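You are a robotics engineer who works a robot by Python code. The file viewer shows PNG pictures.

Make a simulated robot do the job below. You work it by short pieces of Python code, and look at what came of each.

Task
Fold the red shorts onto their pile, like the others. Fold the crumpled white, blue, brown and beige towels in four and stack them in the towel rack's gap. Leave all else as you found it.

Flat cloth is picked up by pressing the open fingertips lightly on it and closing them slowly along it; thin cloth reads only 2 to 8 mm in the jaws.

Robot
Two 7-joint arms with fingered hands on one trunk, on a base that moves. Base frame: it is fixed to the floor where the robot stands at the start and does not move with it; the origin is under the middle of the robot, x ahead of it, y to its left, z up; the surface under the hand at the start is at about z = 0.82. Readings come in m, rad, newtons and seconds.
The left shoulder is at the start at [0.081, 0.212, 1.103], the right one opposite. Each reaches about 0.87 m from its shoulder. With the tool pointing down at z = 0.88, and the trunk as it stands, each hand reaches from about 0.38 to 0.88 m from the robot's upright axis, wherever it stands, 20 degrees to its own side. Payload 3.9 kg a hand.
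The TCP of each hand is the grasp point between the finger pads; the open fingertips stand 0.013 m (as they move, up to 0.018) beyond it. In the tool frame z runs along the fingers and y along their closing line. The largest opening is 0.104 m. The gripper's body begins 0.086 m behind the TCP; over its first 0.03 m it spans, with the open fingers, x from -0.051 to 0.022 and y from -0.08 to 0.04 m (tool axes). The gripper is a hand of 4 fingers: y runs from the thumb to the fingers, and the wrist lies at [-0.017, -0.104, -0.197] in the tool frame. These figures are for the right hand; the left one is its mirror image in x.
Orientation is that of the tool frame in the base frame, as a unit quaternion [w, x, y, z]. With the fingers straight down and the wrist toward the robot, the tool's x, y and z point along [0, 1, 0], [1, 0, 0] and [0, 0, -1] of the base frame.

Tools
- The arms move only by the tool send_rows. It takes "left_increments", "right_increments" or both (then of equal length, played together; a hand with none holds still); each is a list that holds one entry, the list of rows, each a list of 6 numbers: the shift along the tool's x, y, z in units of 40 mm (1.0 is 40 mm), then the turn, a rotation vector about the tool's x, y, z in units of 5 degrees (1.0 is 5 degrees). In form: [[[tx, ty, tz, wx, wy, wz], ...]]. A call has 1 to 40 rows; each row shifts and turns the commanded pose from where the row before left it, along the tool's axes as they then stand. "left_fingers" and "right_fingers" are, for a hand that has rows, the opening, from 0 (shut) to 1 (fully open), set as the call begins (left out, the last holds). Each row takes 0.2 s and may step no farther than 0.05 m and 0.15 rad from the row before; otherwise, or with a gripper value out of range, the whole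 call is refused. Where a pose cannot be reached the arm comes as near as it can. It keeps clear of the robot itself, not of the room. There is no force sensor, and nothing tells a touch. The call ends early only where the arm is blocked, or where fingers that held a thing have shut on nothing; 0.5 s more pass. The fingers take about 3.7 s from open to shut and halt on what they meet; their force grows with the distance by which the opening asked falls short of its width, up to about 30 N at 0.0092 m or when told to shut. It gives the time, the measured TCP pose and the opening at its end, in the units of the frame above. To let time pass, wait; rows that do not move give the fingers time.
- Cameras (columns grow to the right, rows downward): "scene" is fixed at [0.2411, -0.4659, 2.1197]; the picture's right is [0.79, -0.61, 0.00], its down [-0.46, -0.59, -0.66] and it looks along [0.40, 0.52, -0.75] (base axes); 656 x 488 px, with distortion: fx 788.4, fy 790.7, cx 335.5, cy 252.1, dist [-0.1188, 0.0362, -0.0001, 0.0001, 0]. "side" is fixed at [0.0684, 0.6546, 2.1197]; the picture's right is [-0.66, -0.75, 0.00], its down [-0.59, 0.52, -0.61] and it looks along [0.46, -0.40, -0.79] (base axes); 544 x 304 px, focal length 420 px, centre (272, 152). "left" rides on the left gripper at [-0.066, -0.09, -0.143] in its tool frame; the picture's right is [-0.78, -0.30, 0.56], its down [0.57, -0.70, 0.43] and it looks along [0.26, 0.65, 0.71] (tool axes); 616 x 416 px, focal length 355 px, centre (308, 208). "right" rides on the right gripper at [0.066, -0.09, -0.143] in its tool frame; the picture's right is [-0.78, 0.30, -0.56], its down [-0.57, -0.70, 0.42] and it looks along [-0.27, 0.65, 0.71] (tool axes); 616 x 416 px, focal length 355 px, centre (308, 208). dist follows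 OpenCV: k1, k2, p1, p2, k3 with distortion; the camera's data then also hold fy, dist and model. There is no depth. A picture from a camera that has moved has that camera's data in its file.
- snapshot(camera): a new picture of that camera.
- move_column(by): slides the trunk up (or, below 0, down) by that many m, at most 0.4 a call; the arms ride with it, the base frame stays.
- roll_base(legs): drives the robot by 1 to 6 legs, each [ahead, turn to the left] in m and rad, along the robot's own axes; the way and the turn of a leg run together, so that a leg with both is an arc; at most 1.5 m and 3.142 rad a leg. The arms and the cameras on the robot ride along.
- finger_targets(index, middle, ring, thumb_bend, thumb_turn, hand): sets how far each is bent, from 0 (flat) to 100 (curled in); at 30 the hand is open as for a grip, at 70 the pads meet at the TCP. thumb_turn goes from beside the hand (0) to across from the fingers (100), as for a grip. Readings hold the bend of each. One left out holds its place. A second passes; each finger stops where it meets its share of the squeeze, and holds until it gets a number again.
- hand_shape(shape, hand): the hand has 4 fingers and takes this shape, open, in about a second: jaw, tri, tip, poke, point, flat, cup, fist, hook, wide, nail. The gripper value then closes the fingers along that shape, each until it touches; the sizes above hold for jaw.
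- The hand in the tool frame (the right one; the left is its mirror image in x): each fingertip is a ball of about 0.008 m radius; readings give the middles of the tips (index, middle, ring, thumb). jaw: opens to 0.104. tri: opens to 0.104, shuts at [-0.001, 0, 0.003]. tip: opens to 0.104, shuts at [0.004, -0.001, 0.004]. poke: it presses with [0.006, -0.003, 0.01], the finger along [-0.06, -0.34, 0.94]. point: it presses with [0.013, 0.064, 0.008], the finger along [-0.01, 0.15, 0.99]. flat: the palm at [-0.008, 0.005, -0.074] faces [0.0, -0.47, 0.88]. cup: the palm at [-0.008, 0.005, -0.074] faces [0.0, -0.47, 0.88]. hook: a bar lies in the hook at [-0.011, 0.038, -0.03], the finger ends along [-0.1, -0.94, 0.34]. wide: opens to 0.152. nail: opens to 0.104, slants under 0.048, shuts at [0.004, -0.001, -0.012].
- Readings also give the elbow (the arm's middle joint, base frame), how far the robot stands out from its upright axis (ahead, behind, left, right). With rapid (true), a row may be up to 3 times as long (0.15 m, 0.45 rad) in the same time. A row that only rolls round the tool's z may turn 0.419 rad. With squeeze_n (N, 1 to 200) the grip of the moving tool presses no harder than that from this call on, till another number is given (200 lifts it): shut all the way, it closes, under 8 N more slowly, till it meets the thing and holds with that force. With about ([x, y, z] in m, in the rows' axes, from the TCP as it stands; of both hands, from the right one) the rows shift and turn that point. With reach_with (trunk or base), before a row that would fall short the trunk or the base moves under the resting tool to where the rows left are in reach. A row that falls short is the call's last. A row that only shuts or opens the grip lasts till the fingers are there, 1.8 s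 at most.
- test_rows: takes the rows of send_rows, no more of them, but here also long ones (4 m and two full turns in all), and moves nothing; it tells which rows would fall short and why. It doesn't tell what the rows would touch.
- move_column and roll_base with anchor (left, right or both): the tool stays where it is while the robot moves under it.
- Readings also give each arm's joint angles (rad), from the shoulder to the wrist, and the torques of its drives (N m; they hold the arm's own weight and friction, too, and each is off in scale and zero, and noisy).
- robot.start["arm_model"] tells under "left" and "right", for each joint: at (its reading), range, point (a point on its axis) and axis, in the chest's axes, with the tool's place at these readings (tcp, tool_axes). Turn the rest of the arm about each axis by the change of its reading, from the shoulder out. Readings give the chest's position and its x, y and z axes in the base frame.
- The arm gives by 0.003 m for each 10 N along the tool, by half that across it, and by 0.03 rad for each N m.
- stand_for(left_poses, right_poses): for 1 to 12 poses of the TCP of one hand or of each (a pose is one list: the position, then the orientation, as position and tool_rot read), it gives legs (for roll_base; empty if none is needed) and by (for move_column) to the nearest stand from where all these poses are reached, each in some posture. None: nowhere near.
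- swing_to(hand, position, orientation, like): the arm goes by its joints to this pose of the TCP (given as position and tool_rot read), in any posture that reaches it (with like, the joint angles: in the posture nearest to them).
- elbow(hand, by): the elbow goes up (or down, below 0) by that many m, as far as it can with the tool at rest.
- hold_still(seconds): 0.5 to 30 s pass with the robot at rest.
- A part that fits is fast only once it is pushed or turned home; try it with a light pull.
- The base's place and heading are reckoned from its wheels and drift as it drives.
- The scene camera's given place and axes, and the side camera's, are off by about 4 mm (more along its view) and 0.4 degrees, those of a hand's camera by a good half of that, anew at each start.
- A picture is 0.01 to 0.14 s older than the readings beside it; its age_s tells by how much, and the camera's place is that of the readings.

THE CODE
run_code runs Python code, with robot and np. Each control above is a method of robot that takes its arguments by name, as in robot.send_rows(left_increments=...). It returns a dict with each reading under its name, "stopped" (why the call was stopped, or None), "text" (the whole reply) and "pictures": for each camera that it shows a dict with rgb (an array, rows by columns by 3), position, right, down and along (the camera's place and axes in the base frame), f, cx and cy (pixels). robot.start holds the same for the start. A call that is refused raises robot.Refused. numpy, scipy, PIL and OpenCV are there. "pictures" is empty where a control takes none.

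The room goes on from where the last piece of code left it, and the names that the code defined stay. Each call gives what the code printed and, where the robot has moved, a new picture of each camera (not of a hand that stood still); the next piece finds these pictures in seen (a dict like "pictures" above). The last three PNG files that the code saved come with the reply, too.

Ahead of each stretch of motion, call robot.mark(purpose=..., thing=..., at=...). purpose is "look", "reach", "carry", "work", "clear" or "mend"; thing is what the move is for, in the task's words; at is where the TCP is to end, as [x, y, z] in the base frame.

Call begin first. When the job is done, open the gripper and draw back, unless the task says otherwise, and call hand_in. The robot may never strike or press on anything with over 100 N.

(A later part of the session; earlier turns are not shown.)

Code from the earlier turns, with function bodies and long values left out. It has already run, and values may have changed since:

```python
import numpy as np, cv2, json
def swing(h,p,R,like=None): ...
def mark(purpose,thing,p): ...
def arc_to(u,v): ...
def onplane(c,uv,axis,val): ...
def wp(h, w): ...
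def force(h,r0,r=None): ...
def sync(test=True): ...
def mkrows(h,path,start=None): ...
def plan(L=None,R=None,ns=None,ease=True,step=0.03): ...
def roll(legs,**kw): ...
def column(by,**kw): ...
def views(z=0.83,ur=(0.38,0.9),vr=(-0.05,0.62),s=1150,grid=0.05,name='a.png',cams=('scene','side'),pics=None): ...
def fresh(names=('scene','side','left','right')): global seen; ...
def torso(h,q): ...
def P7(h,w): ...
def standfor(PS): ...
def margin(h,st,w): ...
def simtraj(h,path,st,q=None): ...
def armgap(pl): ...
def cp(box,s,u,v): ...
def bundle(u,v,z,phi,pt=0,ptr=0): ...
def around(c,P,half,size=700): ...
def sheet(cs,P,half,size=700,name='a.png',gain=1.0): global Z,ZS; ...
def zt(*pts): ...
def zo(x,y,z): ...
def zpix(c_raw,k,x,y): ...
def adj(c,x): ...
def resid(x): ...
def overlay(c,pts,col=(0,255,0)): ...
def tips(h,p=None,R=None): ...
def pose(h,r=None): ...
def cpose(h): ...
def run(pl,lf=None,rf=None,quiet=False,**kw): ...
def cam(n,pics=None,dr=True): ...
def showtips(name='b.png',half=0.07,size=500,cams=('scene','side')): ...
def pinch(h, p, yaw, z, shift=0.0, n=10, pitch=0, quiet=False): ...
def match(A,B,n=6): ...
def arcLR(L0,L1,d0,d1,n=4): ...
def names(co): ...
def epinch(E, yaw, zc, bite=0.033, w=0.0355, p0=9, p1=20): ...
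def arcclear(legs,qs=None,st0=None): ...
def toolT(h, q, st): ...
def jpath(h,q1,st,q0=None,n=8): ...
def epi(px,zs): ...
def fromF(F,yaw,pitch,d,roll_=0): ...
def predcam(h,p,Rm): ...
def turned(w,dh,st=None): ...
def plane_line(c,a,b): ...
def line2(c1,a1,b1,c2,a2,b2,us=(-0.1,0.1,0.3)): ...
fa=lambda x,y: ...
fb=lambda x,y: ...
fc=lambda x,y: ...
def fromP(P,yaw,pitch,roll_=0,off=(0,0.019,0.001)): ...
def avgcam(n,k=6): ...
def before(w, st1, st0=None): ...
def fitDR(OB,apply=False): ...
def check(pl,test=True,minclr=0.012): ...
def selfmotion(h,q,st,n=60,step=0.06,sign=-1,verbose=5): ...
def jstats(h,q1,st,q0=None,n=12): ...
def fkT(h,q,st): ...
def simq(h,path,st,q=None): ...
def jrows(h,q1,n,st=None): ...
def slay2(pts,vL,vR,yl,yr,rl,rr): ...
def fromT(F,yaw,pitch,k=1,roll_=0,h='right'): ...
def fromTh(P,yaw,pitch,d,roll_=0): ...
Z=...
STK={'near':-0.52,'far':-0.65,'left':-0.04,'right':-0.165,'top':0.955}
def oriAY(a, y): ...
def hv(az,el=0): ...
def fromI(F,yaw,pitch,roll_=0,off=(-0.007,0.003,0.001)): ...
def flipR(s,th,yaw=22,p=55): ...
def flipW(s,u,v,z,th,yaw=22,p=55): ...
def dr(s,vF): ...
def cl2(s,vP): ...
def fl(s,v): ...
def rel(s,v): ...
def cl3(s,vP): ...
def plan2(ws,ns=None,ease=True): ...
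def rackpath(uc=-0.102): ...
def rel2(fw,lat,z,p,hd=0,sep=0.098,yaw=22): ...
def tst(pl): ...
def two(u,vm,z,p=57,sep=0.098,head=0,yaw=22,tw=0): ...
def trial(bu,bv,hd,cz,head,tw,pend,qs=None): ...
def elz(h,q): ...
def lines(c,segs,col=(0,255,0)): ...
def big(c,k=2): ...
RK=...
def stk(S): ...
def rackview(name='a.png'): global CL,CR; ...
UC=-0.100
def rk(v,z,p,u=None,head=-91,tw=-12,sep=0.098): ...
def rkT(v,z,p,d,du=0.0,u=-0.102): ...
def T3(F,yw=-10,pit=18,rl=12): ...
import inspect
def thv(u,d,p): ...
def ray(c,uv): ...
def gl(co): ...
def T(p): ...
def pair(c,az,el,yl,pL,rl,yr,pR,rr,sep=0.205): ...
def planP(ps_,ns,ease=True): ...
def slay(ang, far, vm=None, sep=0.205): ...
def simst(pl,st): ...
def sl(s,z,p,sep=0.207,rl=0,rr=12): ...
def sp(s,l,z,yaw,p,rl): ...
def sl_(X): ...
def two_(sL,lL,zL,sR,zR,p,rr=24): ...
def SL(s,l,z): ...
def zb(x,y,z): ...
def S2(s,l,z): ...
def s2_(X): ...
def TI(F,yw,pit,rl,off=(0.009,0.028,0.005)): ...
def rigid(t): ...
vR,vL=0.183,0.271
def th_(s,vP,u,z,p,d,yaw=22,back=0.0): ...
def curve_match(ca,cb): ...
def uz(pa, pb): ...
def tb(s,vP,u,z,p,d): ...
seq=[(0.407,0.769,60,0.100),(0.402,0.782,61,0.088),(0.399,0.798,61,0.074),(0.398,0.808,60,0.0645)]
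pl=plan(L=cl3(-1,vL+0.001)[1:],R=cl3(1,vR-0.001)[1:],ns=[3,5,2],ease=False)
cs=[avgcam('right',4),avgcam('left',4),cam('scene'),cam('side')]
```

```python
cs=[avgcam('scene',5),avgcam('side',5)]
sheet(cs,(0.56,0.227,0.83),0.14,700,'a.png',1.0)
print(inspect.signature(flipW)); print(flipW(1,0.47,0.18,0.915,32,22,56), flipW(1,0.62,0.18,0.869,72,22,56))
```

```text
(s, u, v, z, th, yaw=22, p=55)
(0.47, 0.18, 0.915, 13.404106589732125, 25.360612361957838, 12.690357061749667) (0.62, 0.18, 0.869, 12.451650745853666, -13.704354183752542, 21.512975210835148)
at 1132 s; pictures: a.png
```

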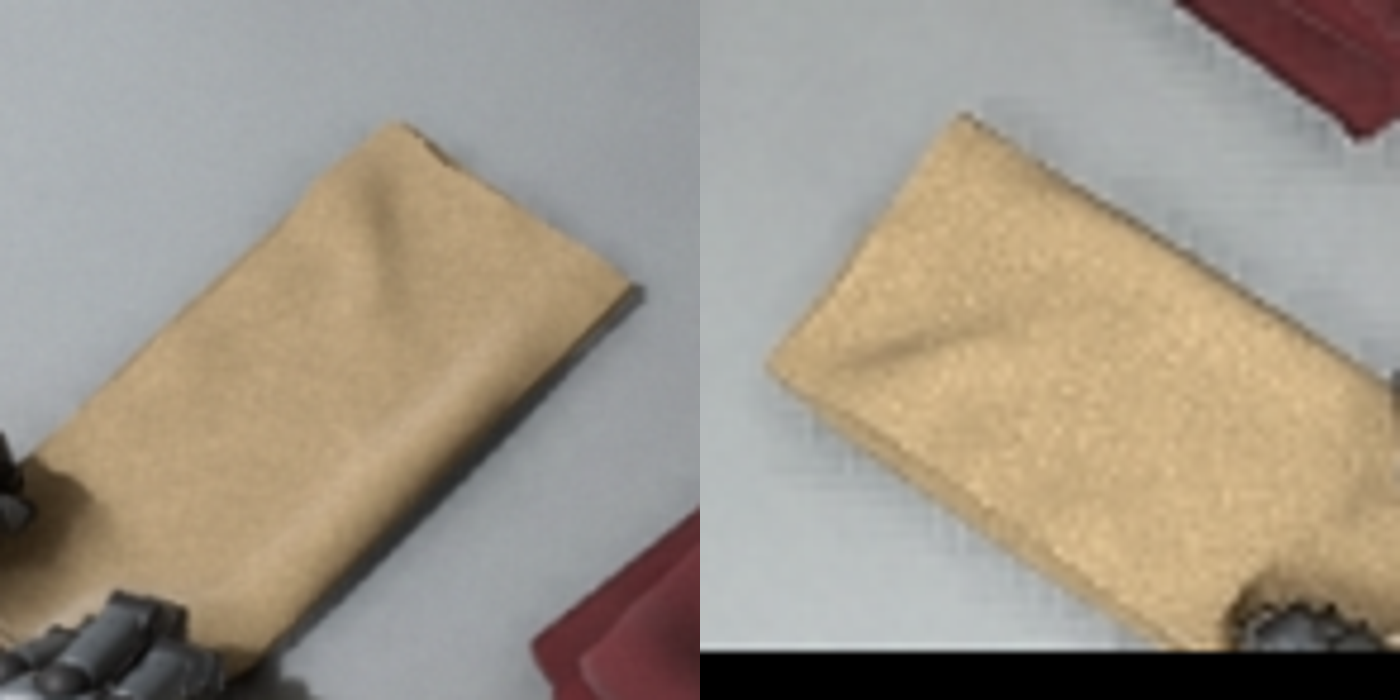

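```python
print(zt((632,287),(962,117)),zt((398,122),(768,366)),zo(1180,650,0.826),zo(280,635,0.83))
far=0.658
seq=[(0.425,0.88,12),(0.47,0.915,32),(0.525,0.93,50),(0.572,0.918,62),(0.604,0.892,68),(far-0.038,0.872,72)]
dv=[0.001,0.002,0.003,0.004,0.004,0.004]
Ls=[flipW(-1,u_,0.276+d_,z_,t_,22,56) for (u_,z_,t_),d_ in zip(seq,dv)]
Rs=[flipW(1,u_,0.179+d_,z_,t_,22,56) for (u_,z_,t_),d_ in zip(seq,dv)]
pl=plan(L=Ls,R=Rs,ns=[4,5,5,4,3,4]); ok=check(pl)
```

```text
(array([0.657, 0.168, 0.827]), array([0., 0.])) (array([0.65 , 0.299, 0.83 ]), array([0., 0.])) [0.453 0.291 0.826] [0.456 0.158 0.83 ]
left 25 rows; max step 0.015 0.073 [ 1.07  0.77 -1.3   1.37  1.36 -0.76  0.74] err 0.0002 clr 0.22 ('low', 18, 21)
right 25 rows; max step 0.015 0.073 [ 1.    0.57 -1.14  1.31  1.13 -0.88  0.86] err 0.0001 clr 0.19 ('low', 15, 24)
arm gap 0.038 0 [21, 21]
every row is in reach
at 1132 s; pictures: scene, side
```

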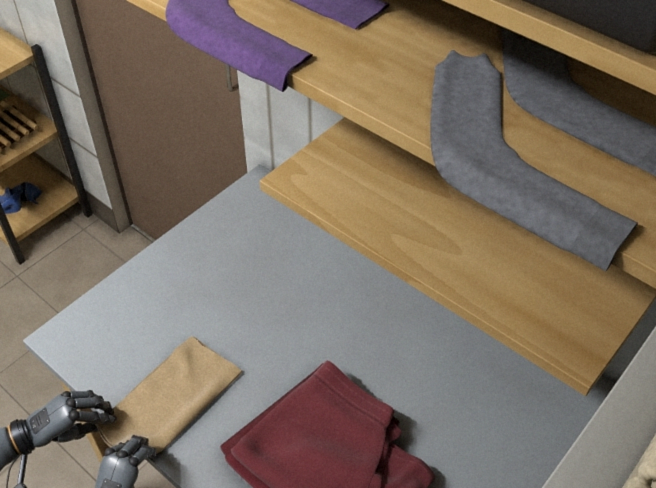

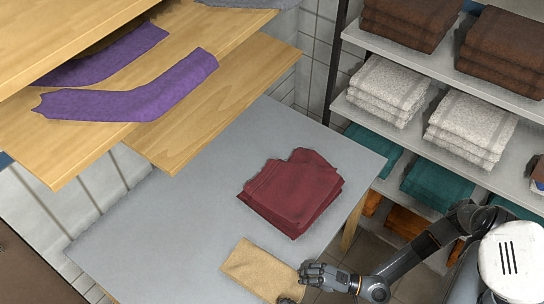

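```python
dv=[0.0,0.002,0.005,0.007,0.008,0.009]
Ls=[flipW(-1,u_-0.0004*i,0.276+d_,z_,t_,22,56) for i,((u_,z_,t_),d_) in enumerate(zip(seq,dv))]
Rs=[flipW(1,u_+0.0004*i,0.178+d_,z_,t_,22,56) for i,((u_,z_,t_),d_) in enumerate(zip(seq,dv))]
pl=plan(L=Ls[:5],R=Rs[:5],ns=[4,5,5,4,4])
mark('work','beige towel',Rs[-1][:3])
r=run(pl)
fresh()
cs=[avgcam('right',4),avgcam('left',4),avgcam('scene',4),avgcam('side',4)]
sheet(cs,(0.59,0.232,0.85),0.12,700,'a.png',1.2)
```

```text
t 1137.2 stopped None
  left [0.604 0.282 0.891] err [ 1.2 -1.7 -0.5] ypr [-12.4  -9.5 -20.9] w 0.0 bend [69, 71, 72, 70] q [ 1.1  0.9 -1.4  1.5  1.3 -0.7  0.8] clr 0.218 low
  right [0.607 0.187 0.893] err [1.1 1.4 0.6] ypr [12.4 -9.8 20.8] w 0.0 bend [67, 70, 72, 70] q [ 1.   0.6 -1.1  1.5  1.  -0.9  1. ] clr 0.21 low
at 1137 s; pictures: scene, right, left, side, a.png
```

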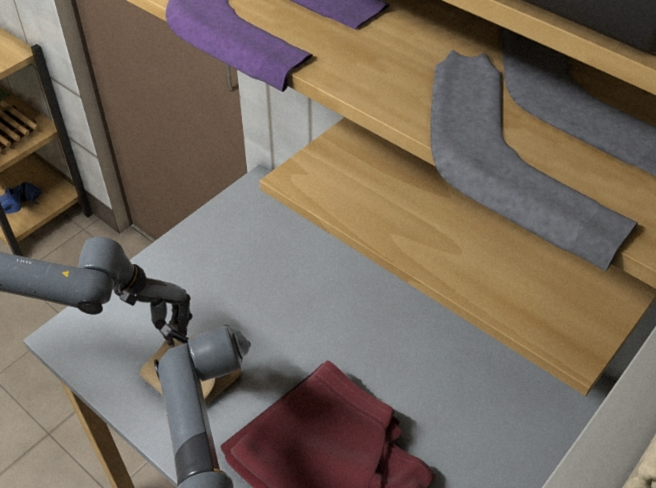

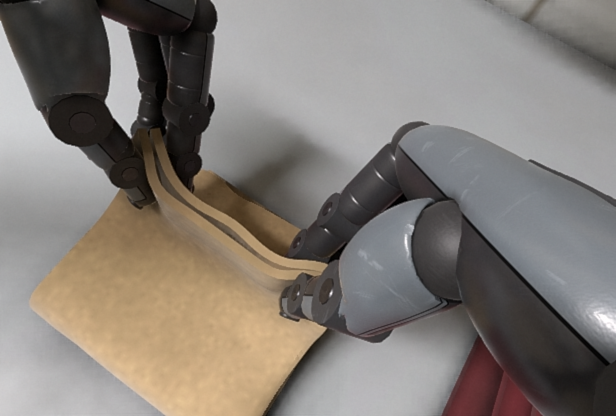

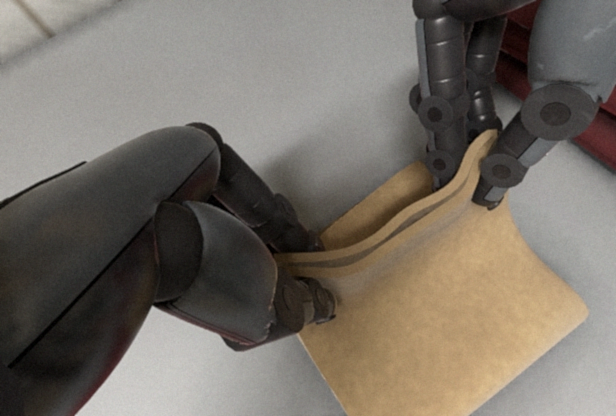

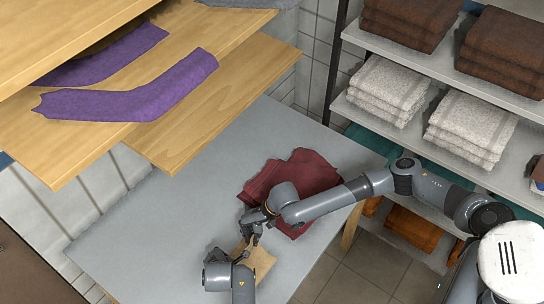

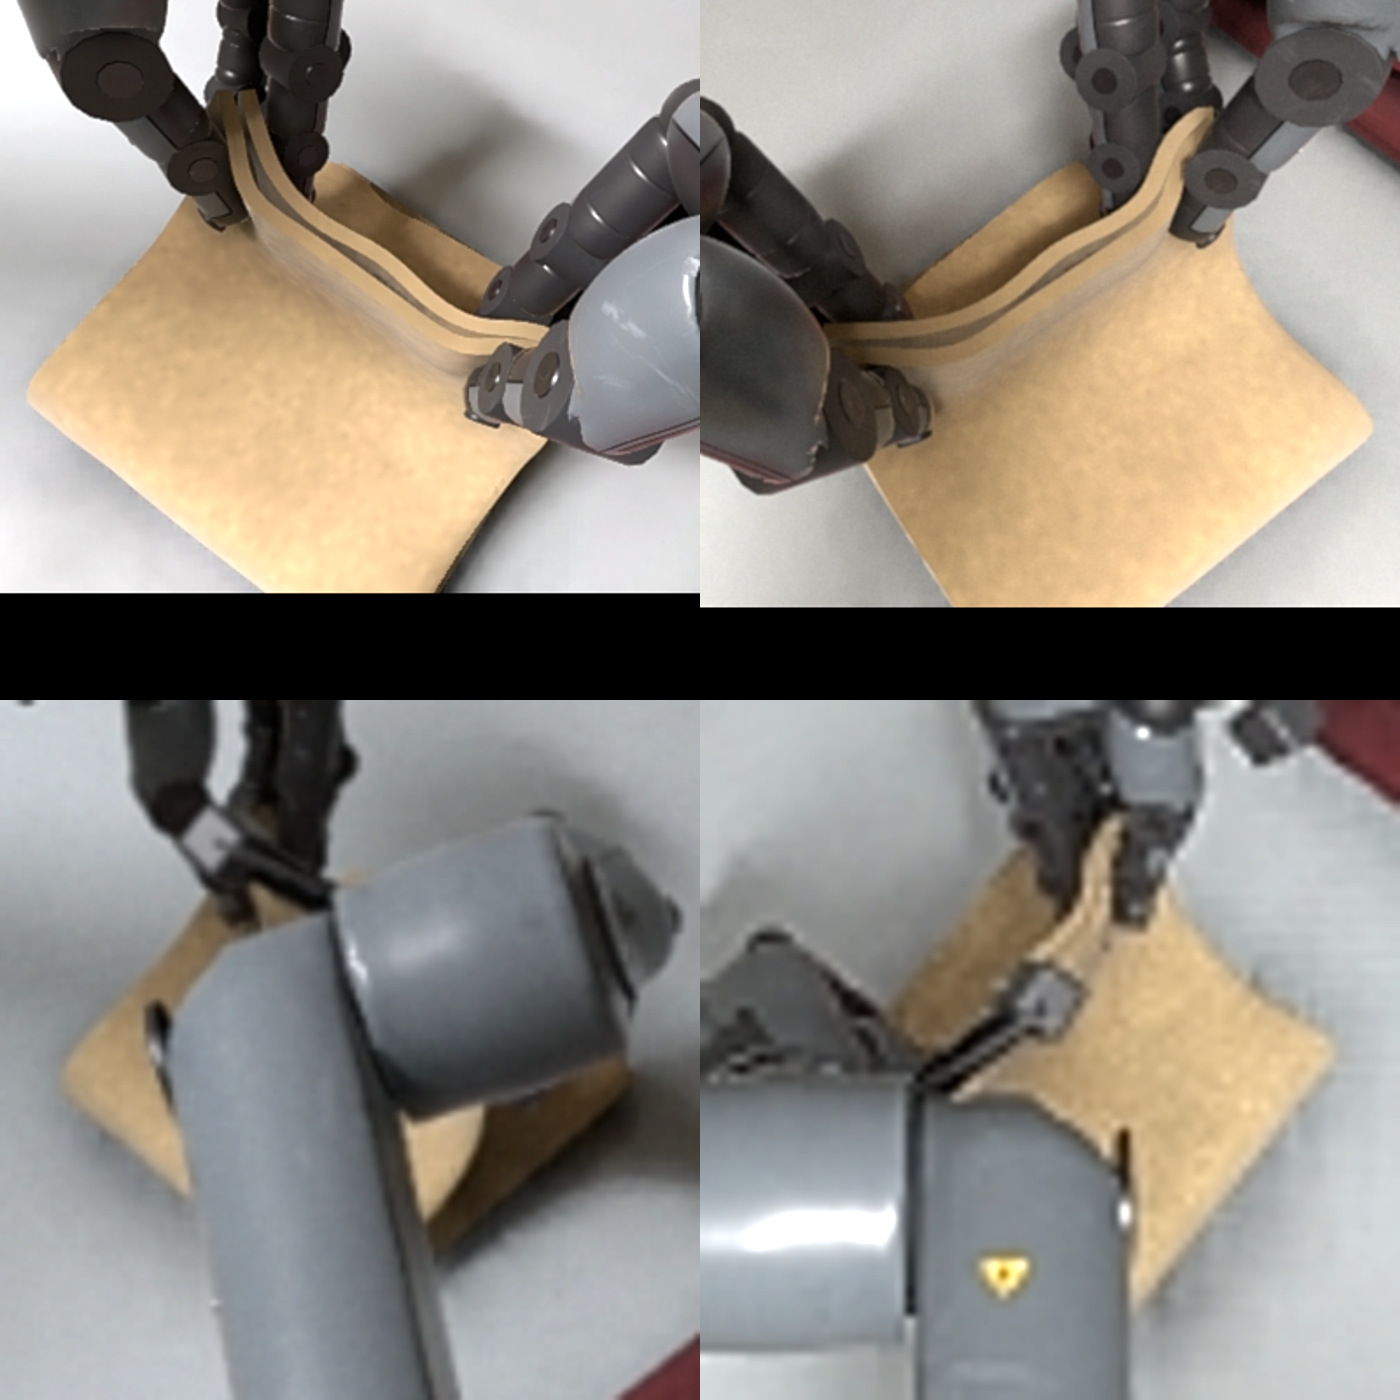

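```python
print('farL',zo(345,163,0.83),'far edge',zo(500,262,0.83),zo(905,290,0.83),'farR',zo(1085,163,0.83),zo(632,1080,0.83))
print('foldL',zt((30,395),(65,1080)),'foldR',zt((1372,425),(1335,1048)))
print('held edge: L corner',zo(230,92,0.915),'mid',zt((380,270),(1030,295)))
```

```text
farL [0.658 0.293 0.83 ] far edge [0.66  0.212 0.83 ] [0.65  0.257 0.83 ] farR [0.652 0.161 0.83 ] [0.653 0.163 0.83 ]
foldL (array([0.523, 0.312, 0.83 ]), array([0.001, 0.001])) foldR (array([0.518, 0.169, 0.843]), array([0., 0.]))
held edge: L corner [0.615 0.293 0.915] mid (array([0.603, 0.234, 0.885]), array([0.004, 0.004]))
at 1137 s; pictures: none, as the robot has not moved
```

```python
Lf=flipW(-1,0.616,0.285,0.870,72,22,56); Rf=flipW(1,0.619,0.186,0.870,72,22,56)
pl=plan(L=[Lf],R=[Rf],ns=[4]); r=run(pl,quiet=True)
L2=flipW(-1,0.644,0.288,0.873,70,22,56); R2=flipW(1,0.647,0.184,0.873,70,22,56)
L3=flipW(-1,0.658,0.30,0.925,62,22,56); R3=flipW(1,0.66,0.172,0.925,62,22,56)
pl=plan(L=[L2,L3],R=[R2,R3],ns=[8,5]); ok=check(pl,test=False)
mark('clear','beige towel',R3[:3])
r=run(pl,lf=0.45,rf=0.31)
fresh()
cs=[avgcam('right',4),avgcam('left',4),avgcam('scene',4),avgcam('side',4)]
sheet(cs,(0.59,0.232,0.84),0.12,700,'a.png',1.2)
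```

```text
left 13 rows; max step 0.015 0.037 [ 1.15  0.87 -1.34  1.43  1.31 -0.65  0.77] err 0.0001 clr 0.173 ('low', 20, 12)
right 13 rows; max step 0.015 0.037 [ 1.03  0.63 -1.11  1.36  1.02 -0.83  0.88] err 0.0001 clr 0.154 ('low', 18, 12)
arm gap 0.048 1 [21, 21]
t 1142.2 stopped None
  left [0.659 0.301 0.925] err [0.6 0.7 0.1] ypr [-12.2  -4.  -19.3] w 0.0468 bend [52, 52, 52, 51] q [ 1.2  0.9 -1.3  1.4  1.4 -0.6  0.7] clr 0.17 low
  right [0.661 0.172 0.925] err [ 0.9  0.4 -0.2] ypr [12.1 -4.  19.3] w 0.048 bend [52, 52, 52, 51] q [ 1.   0.6 -1.1  1.4  1.  -0.8  0.9] clr 0.153 low
at 1142 s; pictures: scene, right, left, side, a.png
```

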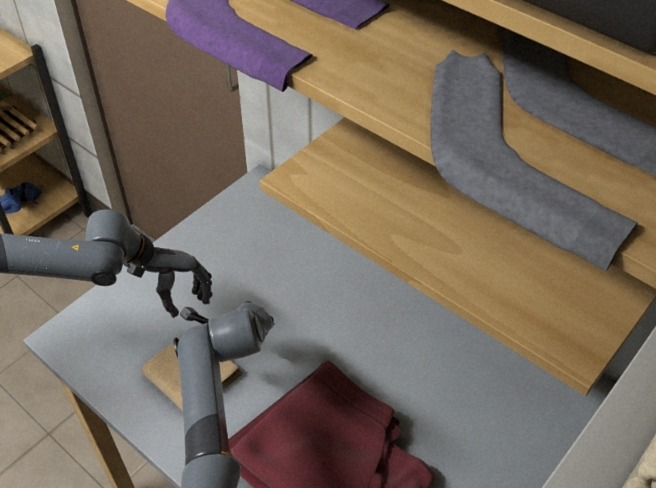

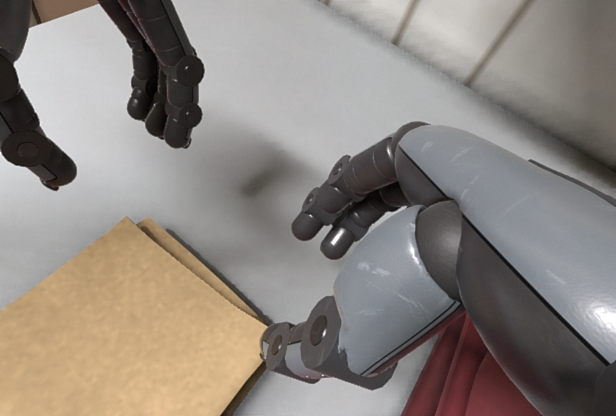

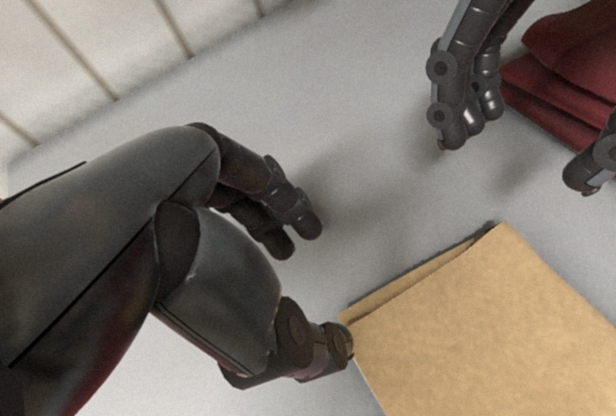

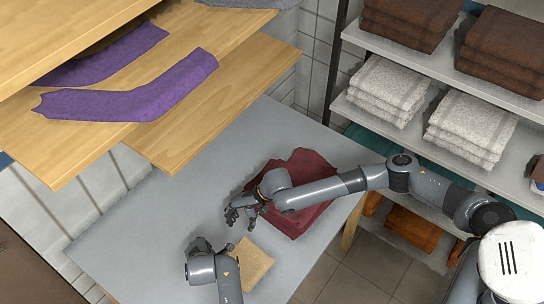

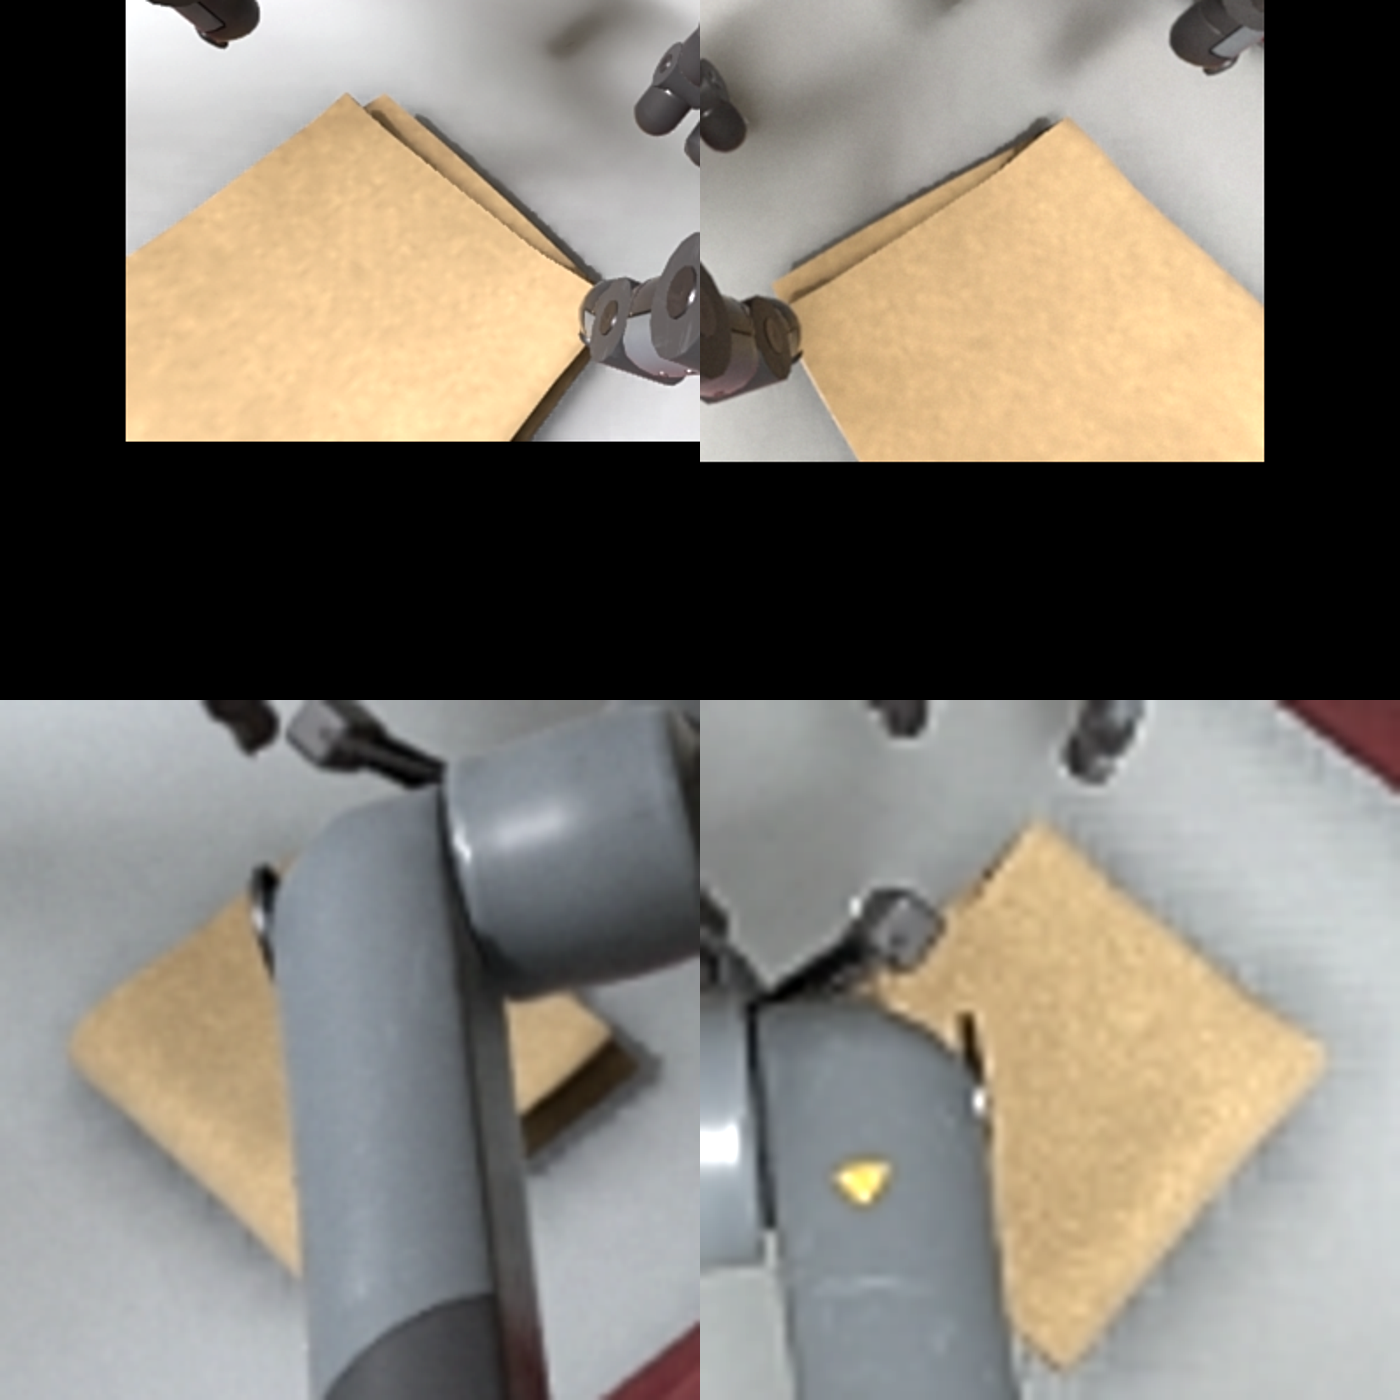

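```python
print('farR top',zt((1068,120),(610,1032)),zt((1068,120),(1040,820)))
print('foldL',zt((70,1048),(1062,1368)),'foldR',zo(1325,1052,0.842))
for z_ in (0.838,0.845): print(z_,'top farL',zo(347,94,z_),'2nd',zo(388,96,z_),zo(775,285,z_))
print('2nd corner',zt((388,96),(775,285)))
print('fold line',zo(300,1280,0.835),zo(1200,1200,0.84))
```

```text
farR top (array([0.648, 0.167, 0.852]), array([0.001, 0.001])) (array([0.644, 0.174, 0.865]), array([0.001, 0.001]))
foldL (array([0.527, 0.311, 0.837]), array([0., 0.])) foldR [0.521 0.175 0.842]
0.838 top farL [0.662 0.308 0.838] 2nd [0.672 0.295 0.838] [0.665 0.297 0.838]
0.845 top farL [0.66  0.304 0.845] 2nd [0.669 0.291 0.845] [0.663 0.297 0.845]
2nd corner (array([0.67 , 0.297, 0.833]), array([0.003, 0.003]))
fold line [0.519 0.185 0.835] [0.524 0.241 0.84 ]
at 1142 s; pictures: none, as the robot has not moved
```

```python
vm=0.238
Ls=[(0.612,0.25,0.905,-20,-2,-5),(0.598,0.24,0.872,-22,0,0),(0.597,0.239,0.8465,-22,0,0),(0.597,0.239,0.8465,-22,0,0),(0.53,0.2385,0.8465,-20.8,0,0),(0.454,0.238,0.8465,-19.5,0,0)]
Rs=[(0.56,0.125,0.935,20,0,6),(0.50,0.11,0.935,22,8,2),(0.45,0.105,0.928,20,16,0),(0.435,0.105,0.925,20,19,0),(0.39,0.105,0.905,19,28,0),(0.365,0.11,0.885,20,42,0)]
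pl=plan(L=Ls,R=Rs,ns=[6,3,3,1,6,7]); ok=check(pl)
```

```text
left 26 rows; max step 0.015 0.058 [ 0.87  0.93 -1.53  2.05  0.26 -0.99  1.4 ] err 0.0002 clr 0.175 ('low', 18, 0)
right 26 rows; max step 0.021 0.059 [ 0.02  1.07 -1.18  2.1  -1.32 -0.84  2.02] err 0.0 clr 0.157 ('rack2', 5, 12)
arm gap 0.044 9 [21, 20]
every row is in reach
at 1142 s; pictures: scene, side
```

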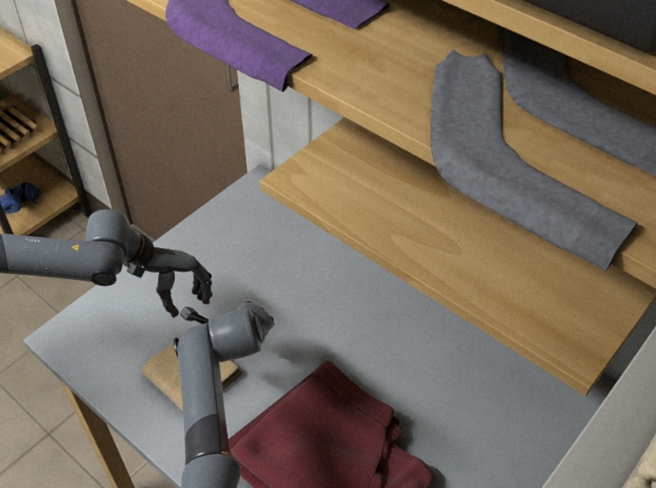

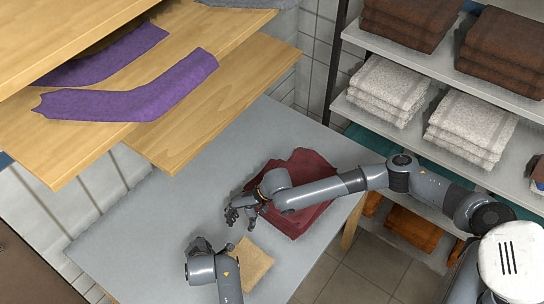

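```python
mark('carry','beige towel',Ls[-1][:3])
r=run(pl,rf=0.493)
fresh()
cs=[avgcam('right',4),avgcam('left',4),avgcam('scene',4),avgcam('side',4)]
sheet(cs,(0.45,0.238,0.84),0.12,700,'a.png',1.2)
```

```text
t 1147.9 stopped None
  left [0.456 0.238 0.849] err [ 2.2 -0.3  2.8] ypr [-19.5   0.6  -0.2] w 0.0464 bend [52, 52, 52, 53] q [ 0.9  0.9 -1.5  2.   0.3 -1.   1.4] clr 0.359 low
  right [0.365 0.11  0.885] err [ 0.1  0.3 -0.4] ypr [19.7 42.   0.3] w 0.0737 bend [41, 41, 41, 42] q [ 0.   1.1 -1.2  2.1 -1.3 -0.8  2. ] clr 0.183 rack2
at 1148 s; pictures: scene, right, left, side, a.png
```

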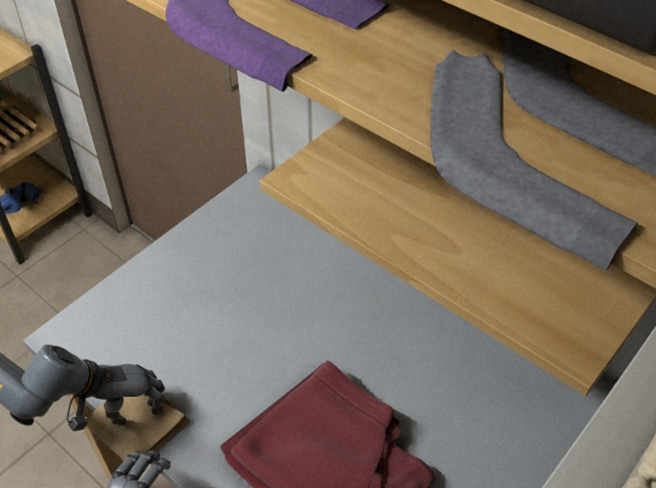

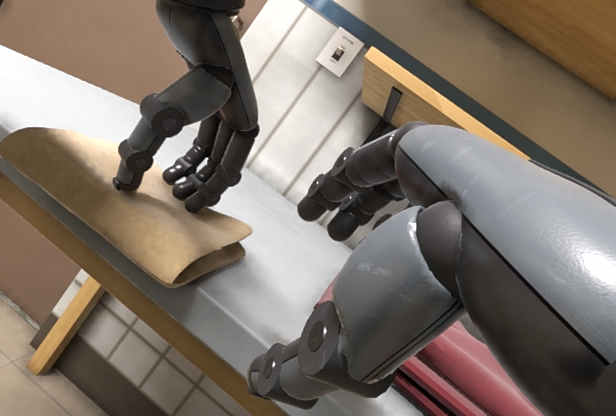

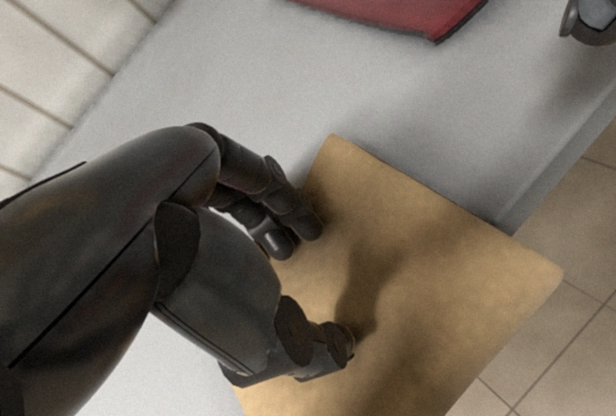

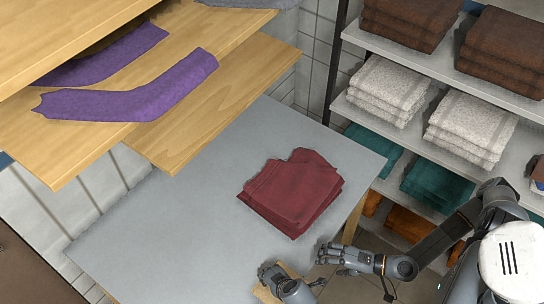

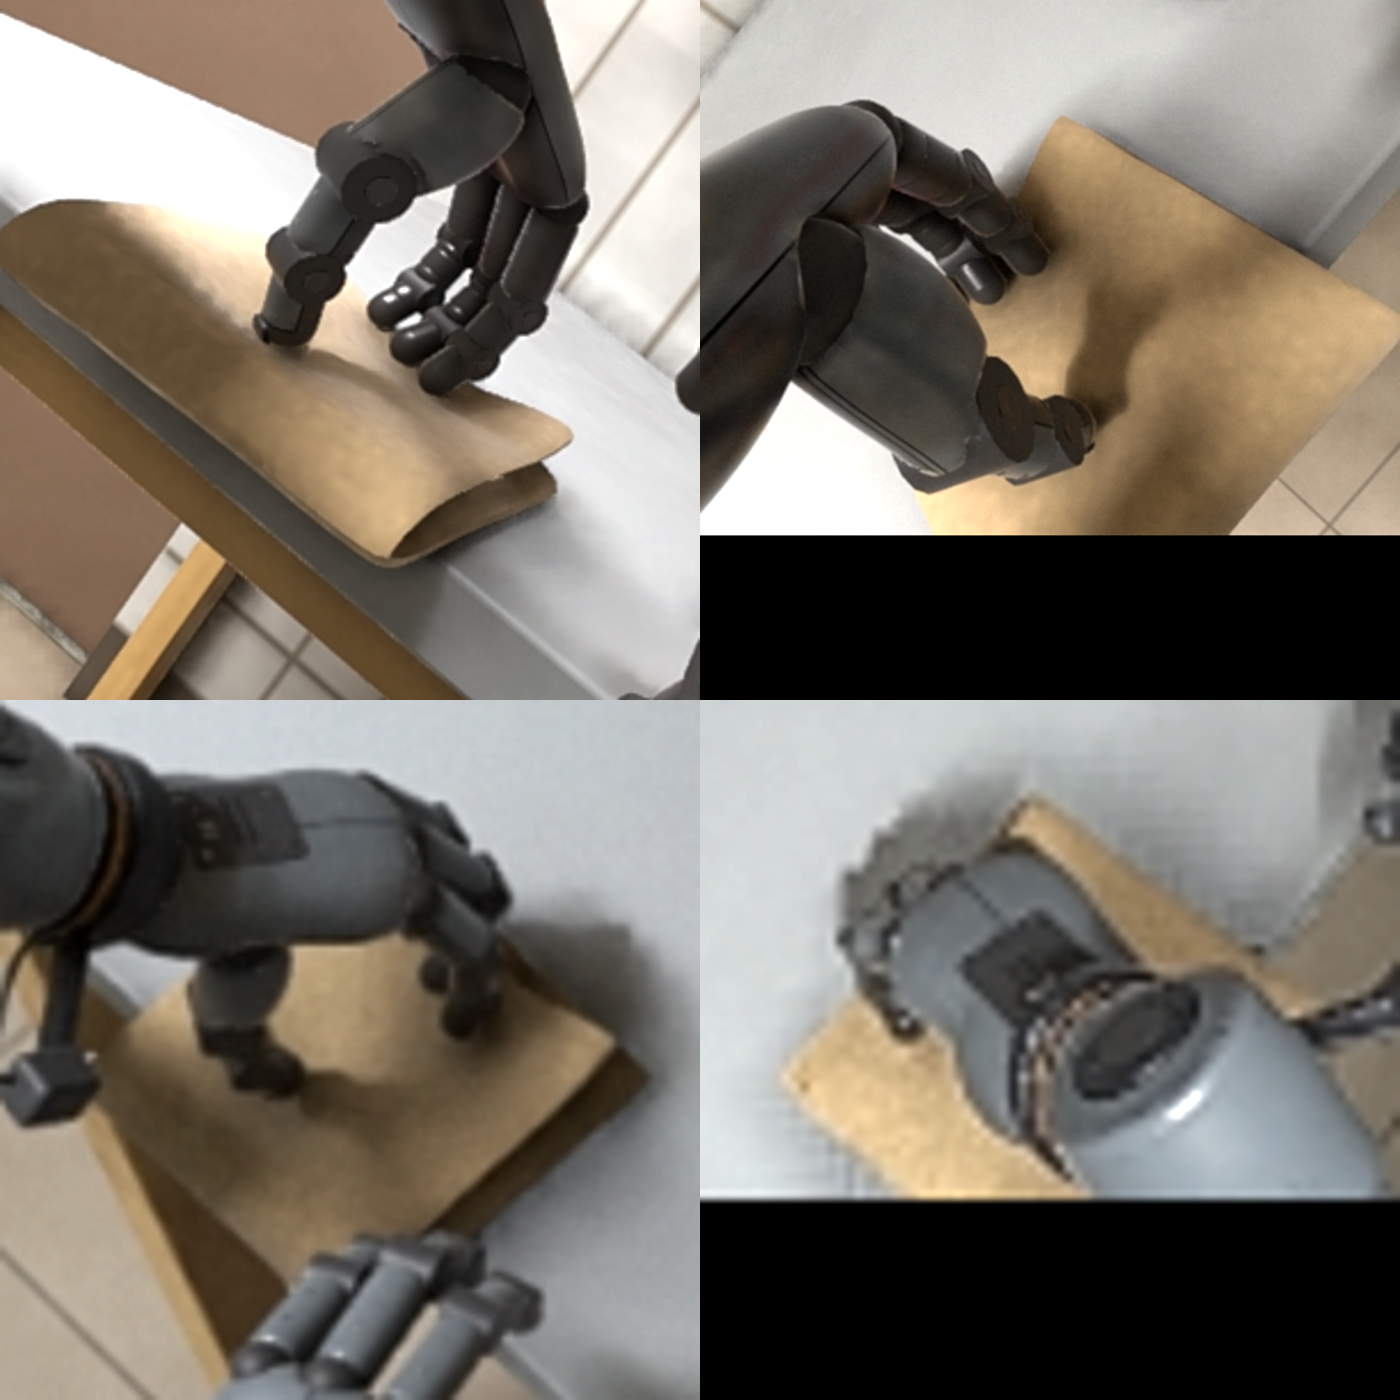

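```python
print('near R',zt((392,557),(1399,322)), zo(1399,322,0.835))
print('near edge',zo(1230,533,0.833),zo(100,1090,0.835),zo(285,1280,0.835))
print('far R',zt((572,435),(612,1045)),zt((556,485),(648,1078)),'far L',zo(782,1078,0.84))
print('table edge',zo(1310,250,0.822),zo(455,570,0.822))
```

```text
near R (array([0.381, 0.167, 0.829]), array([0., 0.])) [0.38  0.168 0.835]
near edge [0.378 0.237 0.833] [0.384 0.298 0.835] [0.38  0.194 0.835]
far R (array([0.51, 0.17, 0.85]), array([0.001, 0.001])) (array([0.516, 0.163, 0.828]), array([0.001, 0.001])) far L [0.523 0.298 0.84 ]
table edge [0.413 0.16  0.822] [0.413 0.158 0.822]
at 1148 s; pictures: none, as the robot has not moved
```

```python
vR,vL=0.191,0.279
mark('reach','beige towel',cl3(1,vR)[-1][:3])
pl=plan(L=[(0.452,0.243,0.882,-20,2,0)],ns=[3],ease=False); r=run(pl,quiet=True)
Ls=[fromTh((0.368,0.282,0.882),-20,16,0.08),th_(-1,vL,0.345,0.848,38,0.091),th_(-1,vL,0.350,0.802,53,0.091),th_(-1,vL,0.366,0.792,58,0.091),th_(-1,vL,0.388,0.792,58,0.091)]
Rs=[(0.368,0.125,0.872,21,46,0),(0.372,0.145,0.855,22,51,0),th_(1,vR,0.350,0.802,56,0.091),th_(1,vR,0.366,0.792,58,0.091),th_(1,vR,0.388,0.792,58,0.091)]
pl=plan(L=Ls,R=Rs,ns=[5,5,5,2,3],ease=False); ok=check(pl)
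if ok:
    r=run(pl,lf=0.72)
    fresh()
    cs=[avgcam('right',4),avgcam('left',4),cam('scene'),cam('side')]
    sheet(cs,(0.42,0.235,0.83),0.11,600,'a.png',1.4)
```

```text
left 20 rows; max step 0.012 0.085 [ 0.33  0.95 -1.44  1.64 -1.67 -1.09  2.57] err 0.0001 clr 0.363 ('low', 19, 0)
right 20 rows; max step 0.010 0.022 [ 0.18  0.69 -1.26  1.58 -1.74 -0.97  2.38] err 0.0002 clr 0.186 ('rack2', 5, 0)
arm gap 0.048 19 [21, 21]
every row is in reach
t 1153.6 stopped None
  left [0.409 0.285 0.831] err [ 0.6  0.5 -0.7] ypr [-21.7  57.8  -0.3] w 0.0753 bend [42, 42, 42, 40] q [ 0.3  1.  -1.4  1.6 -1.7 -1.1  2.6] clr 0.474 low
  right [0.41  0.186 0.831] err [ 0.8  1.2 -0.5] ypr [21.4 58.   0.4] w 0.0737 bend [41, 41, 41, 42] q [ 0.2  0.7 -1.2  1.6 -1.7 -1.   2.4] clr 0.256 rack1
at 1154 s; pictures: scene, right, left, side, a.png
```

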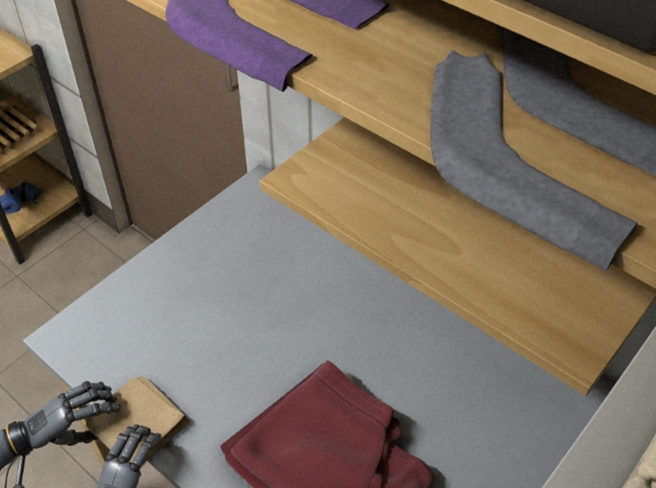

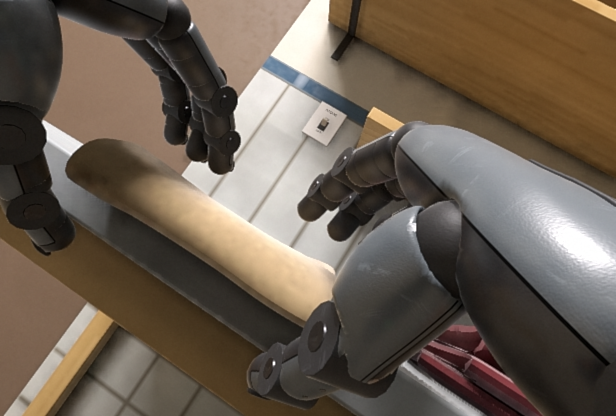

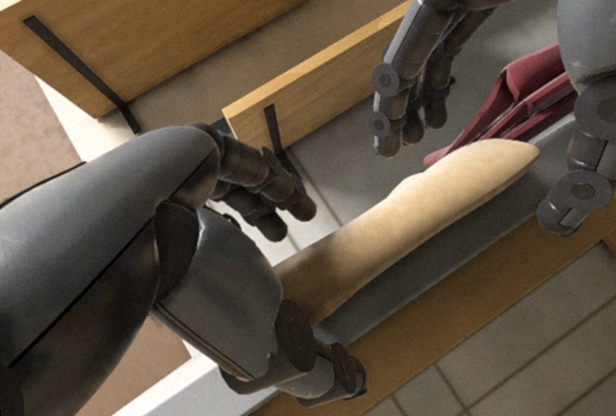

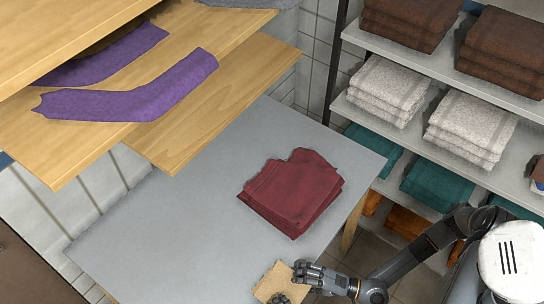

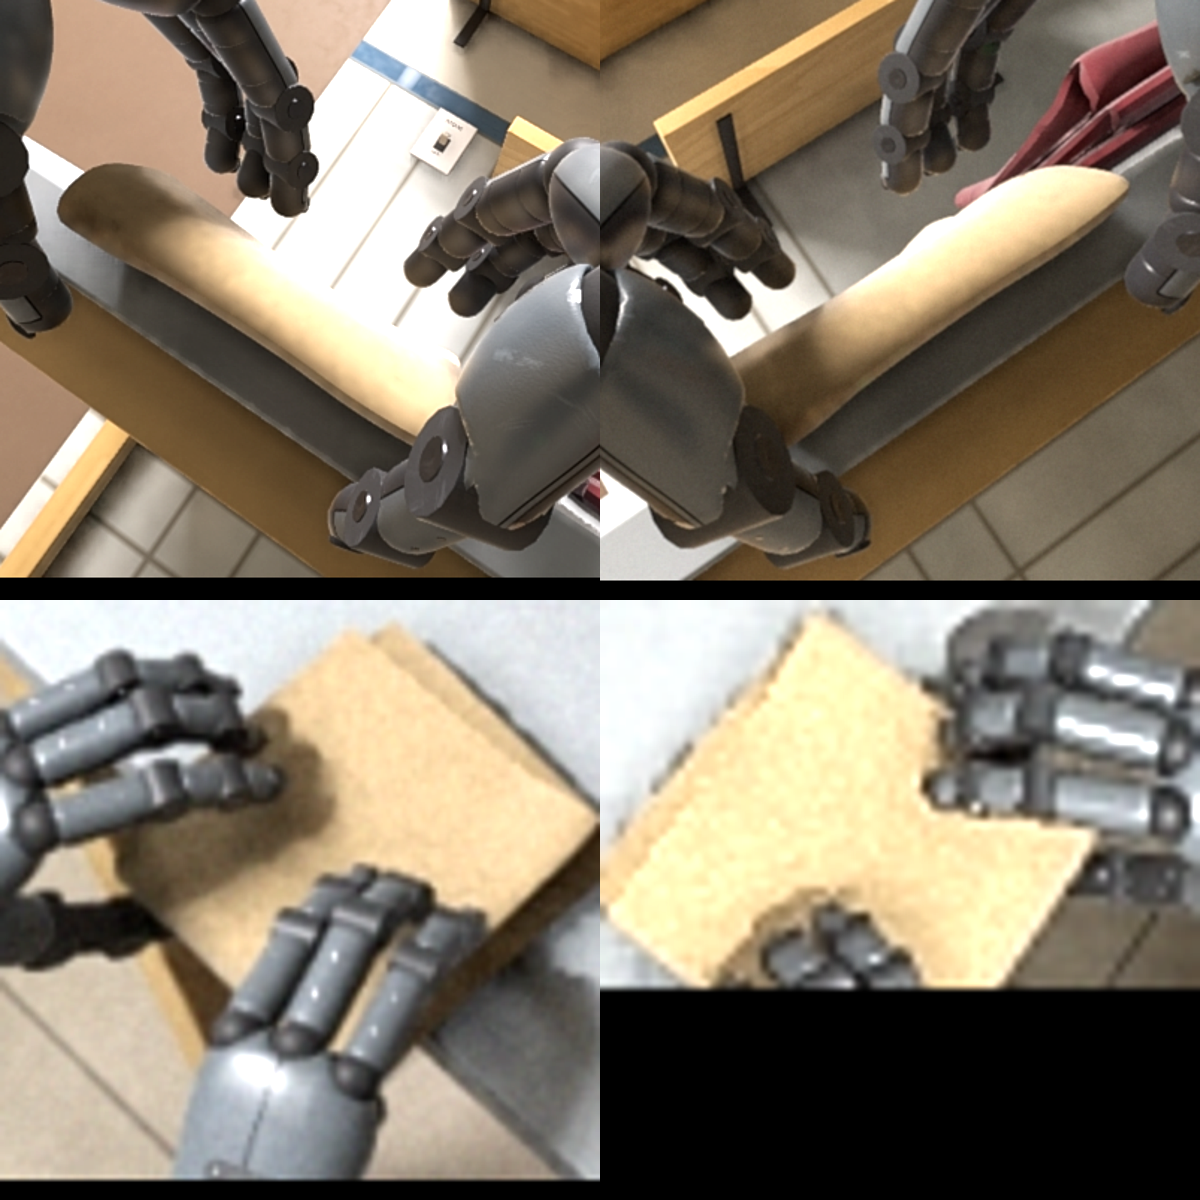

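```python
pl=plan(L=cl3(-1,vL),R=cl3(1,vR),ns=[3,5,5,2],ease=False); ok=check(pl,test=False)
r=run(pl,lf=0.0,rf=0.0)
for h in('left','right'):
    p_,R_=pose(h); print(h,(tips(h)-p_)@R_)
fresh()
cs=[avgcam('right',4),avgcam('left',4),cam('scene'),cam('side')]
sheet(cs,(0.44,0.235,0.84),0.11,600,'a.png',1.3)
print(STK,RK,UC)
print(two(0.48,0.17,1.06,52)); print(rk(-0.6,1.1,60)); print(rkT(-0.529,0.977,50,0.036))
```

```text
left 15 rows; max step 0.004 0.005 [ 0.3   0.98 -1.39  1.72 -1.64 -1.04  2.5 ] err 0.0 clr 0.47 ('low', 19, 11)
right 15 rows; max step 0.004 0.005 [ 0.17  0.7  -1.23  1.66 -1.69 -0.92  2.29] err 0.0001 clr 0.253 ('rack1', 5, 10)
arm gap 0.033 12 [21, 21]
t 1157.1 stopped None
  left [0.41  0.278 0.851] err [ 0.3  0.4 -0.7] ypr [-22.1  57.4   0. ] w 0.0 bend [69, 70, 71, 69] q [ 0.3  1.  -1.4  1.7 -1.7 -1.   2.5] clr 0.464 low
  right [0.41  0.192 0.851] err [ 0.7 -0.2 -0.3] ypr [22.  57.  -0.3] w 0.0012 bend [68, 70, 72, 66] q [ 0.2  0.7 -1.2  1.7 -1.7 -0.9  2.3] clr 0.253 rack1
left [[-0.006  0.004  0.004]
 [ 0.012  0.006  0.004]
 [ 0.03   0.002  0.001]
 [ 0.001 -0.018  0.004]]
right [[ 0.007  0.008  0.005]
 [-0.011  0.005  0.006]
 [-0.029  0.001  0.001]
 [-0.    -0.02   0.004]]
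{'near': -0.52, 'far': -0.66, 'left': -0.035, 'right': -0.178, 'top': 0.978} [((-0.33, -0.475, 1.205), (0.6, -0.475, 1.205)), ((-0.33, -0.475, 1.235), (0.6, -0.475, 1.235)), ((-0.33, -0.475, 0.887), (0.6, -0.475, 0.887)), ((-0.31, -0.475, 0.7), (-0.31, -0.475, 1.4)), ((0.085, -0.52, 0.887), (0.085, -0.52, 1.01)), ((0.085, -0.52, 1.01), (0.085, -0.78, 1.01))] -0.1
{'right': (0.48, 0.12100000000000001, 1.06, 19.49987510268536, 52.322837738686516, 3.062028370552738), 'left': (0.48, 0.21900000000000003, 1.06, -19.49987510268536, 52.322837738686516, -3.062028370552738)}
{'right': (-0.1489925370626632, -0.5991448320845731, 1.1, -80.11326407042549, 59.95041409487594, -1.0399118250369308), 'left': (-0.05100746293733683, -0.6008551679154268, 1.1, -127.80652633231122, 59.44620530713283, 3.3003825092398644)}
{'right': (-0.1525889068650738, -0.5389155536478932, 0.9920894205329533, -81.52316637748861, 50.08996780136595, 1.890221184106935), 'left': (-0.05454409184011432, -0.5376591751884305, 0.9922436844104263, -118.95887972174887, 51.02240939045939, -6.219709328773672)}
at 1157 s; pictures: scene, right, left, side, a.png
```

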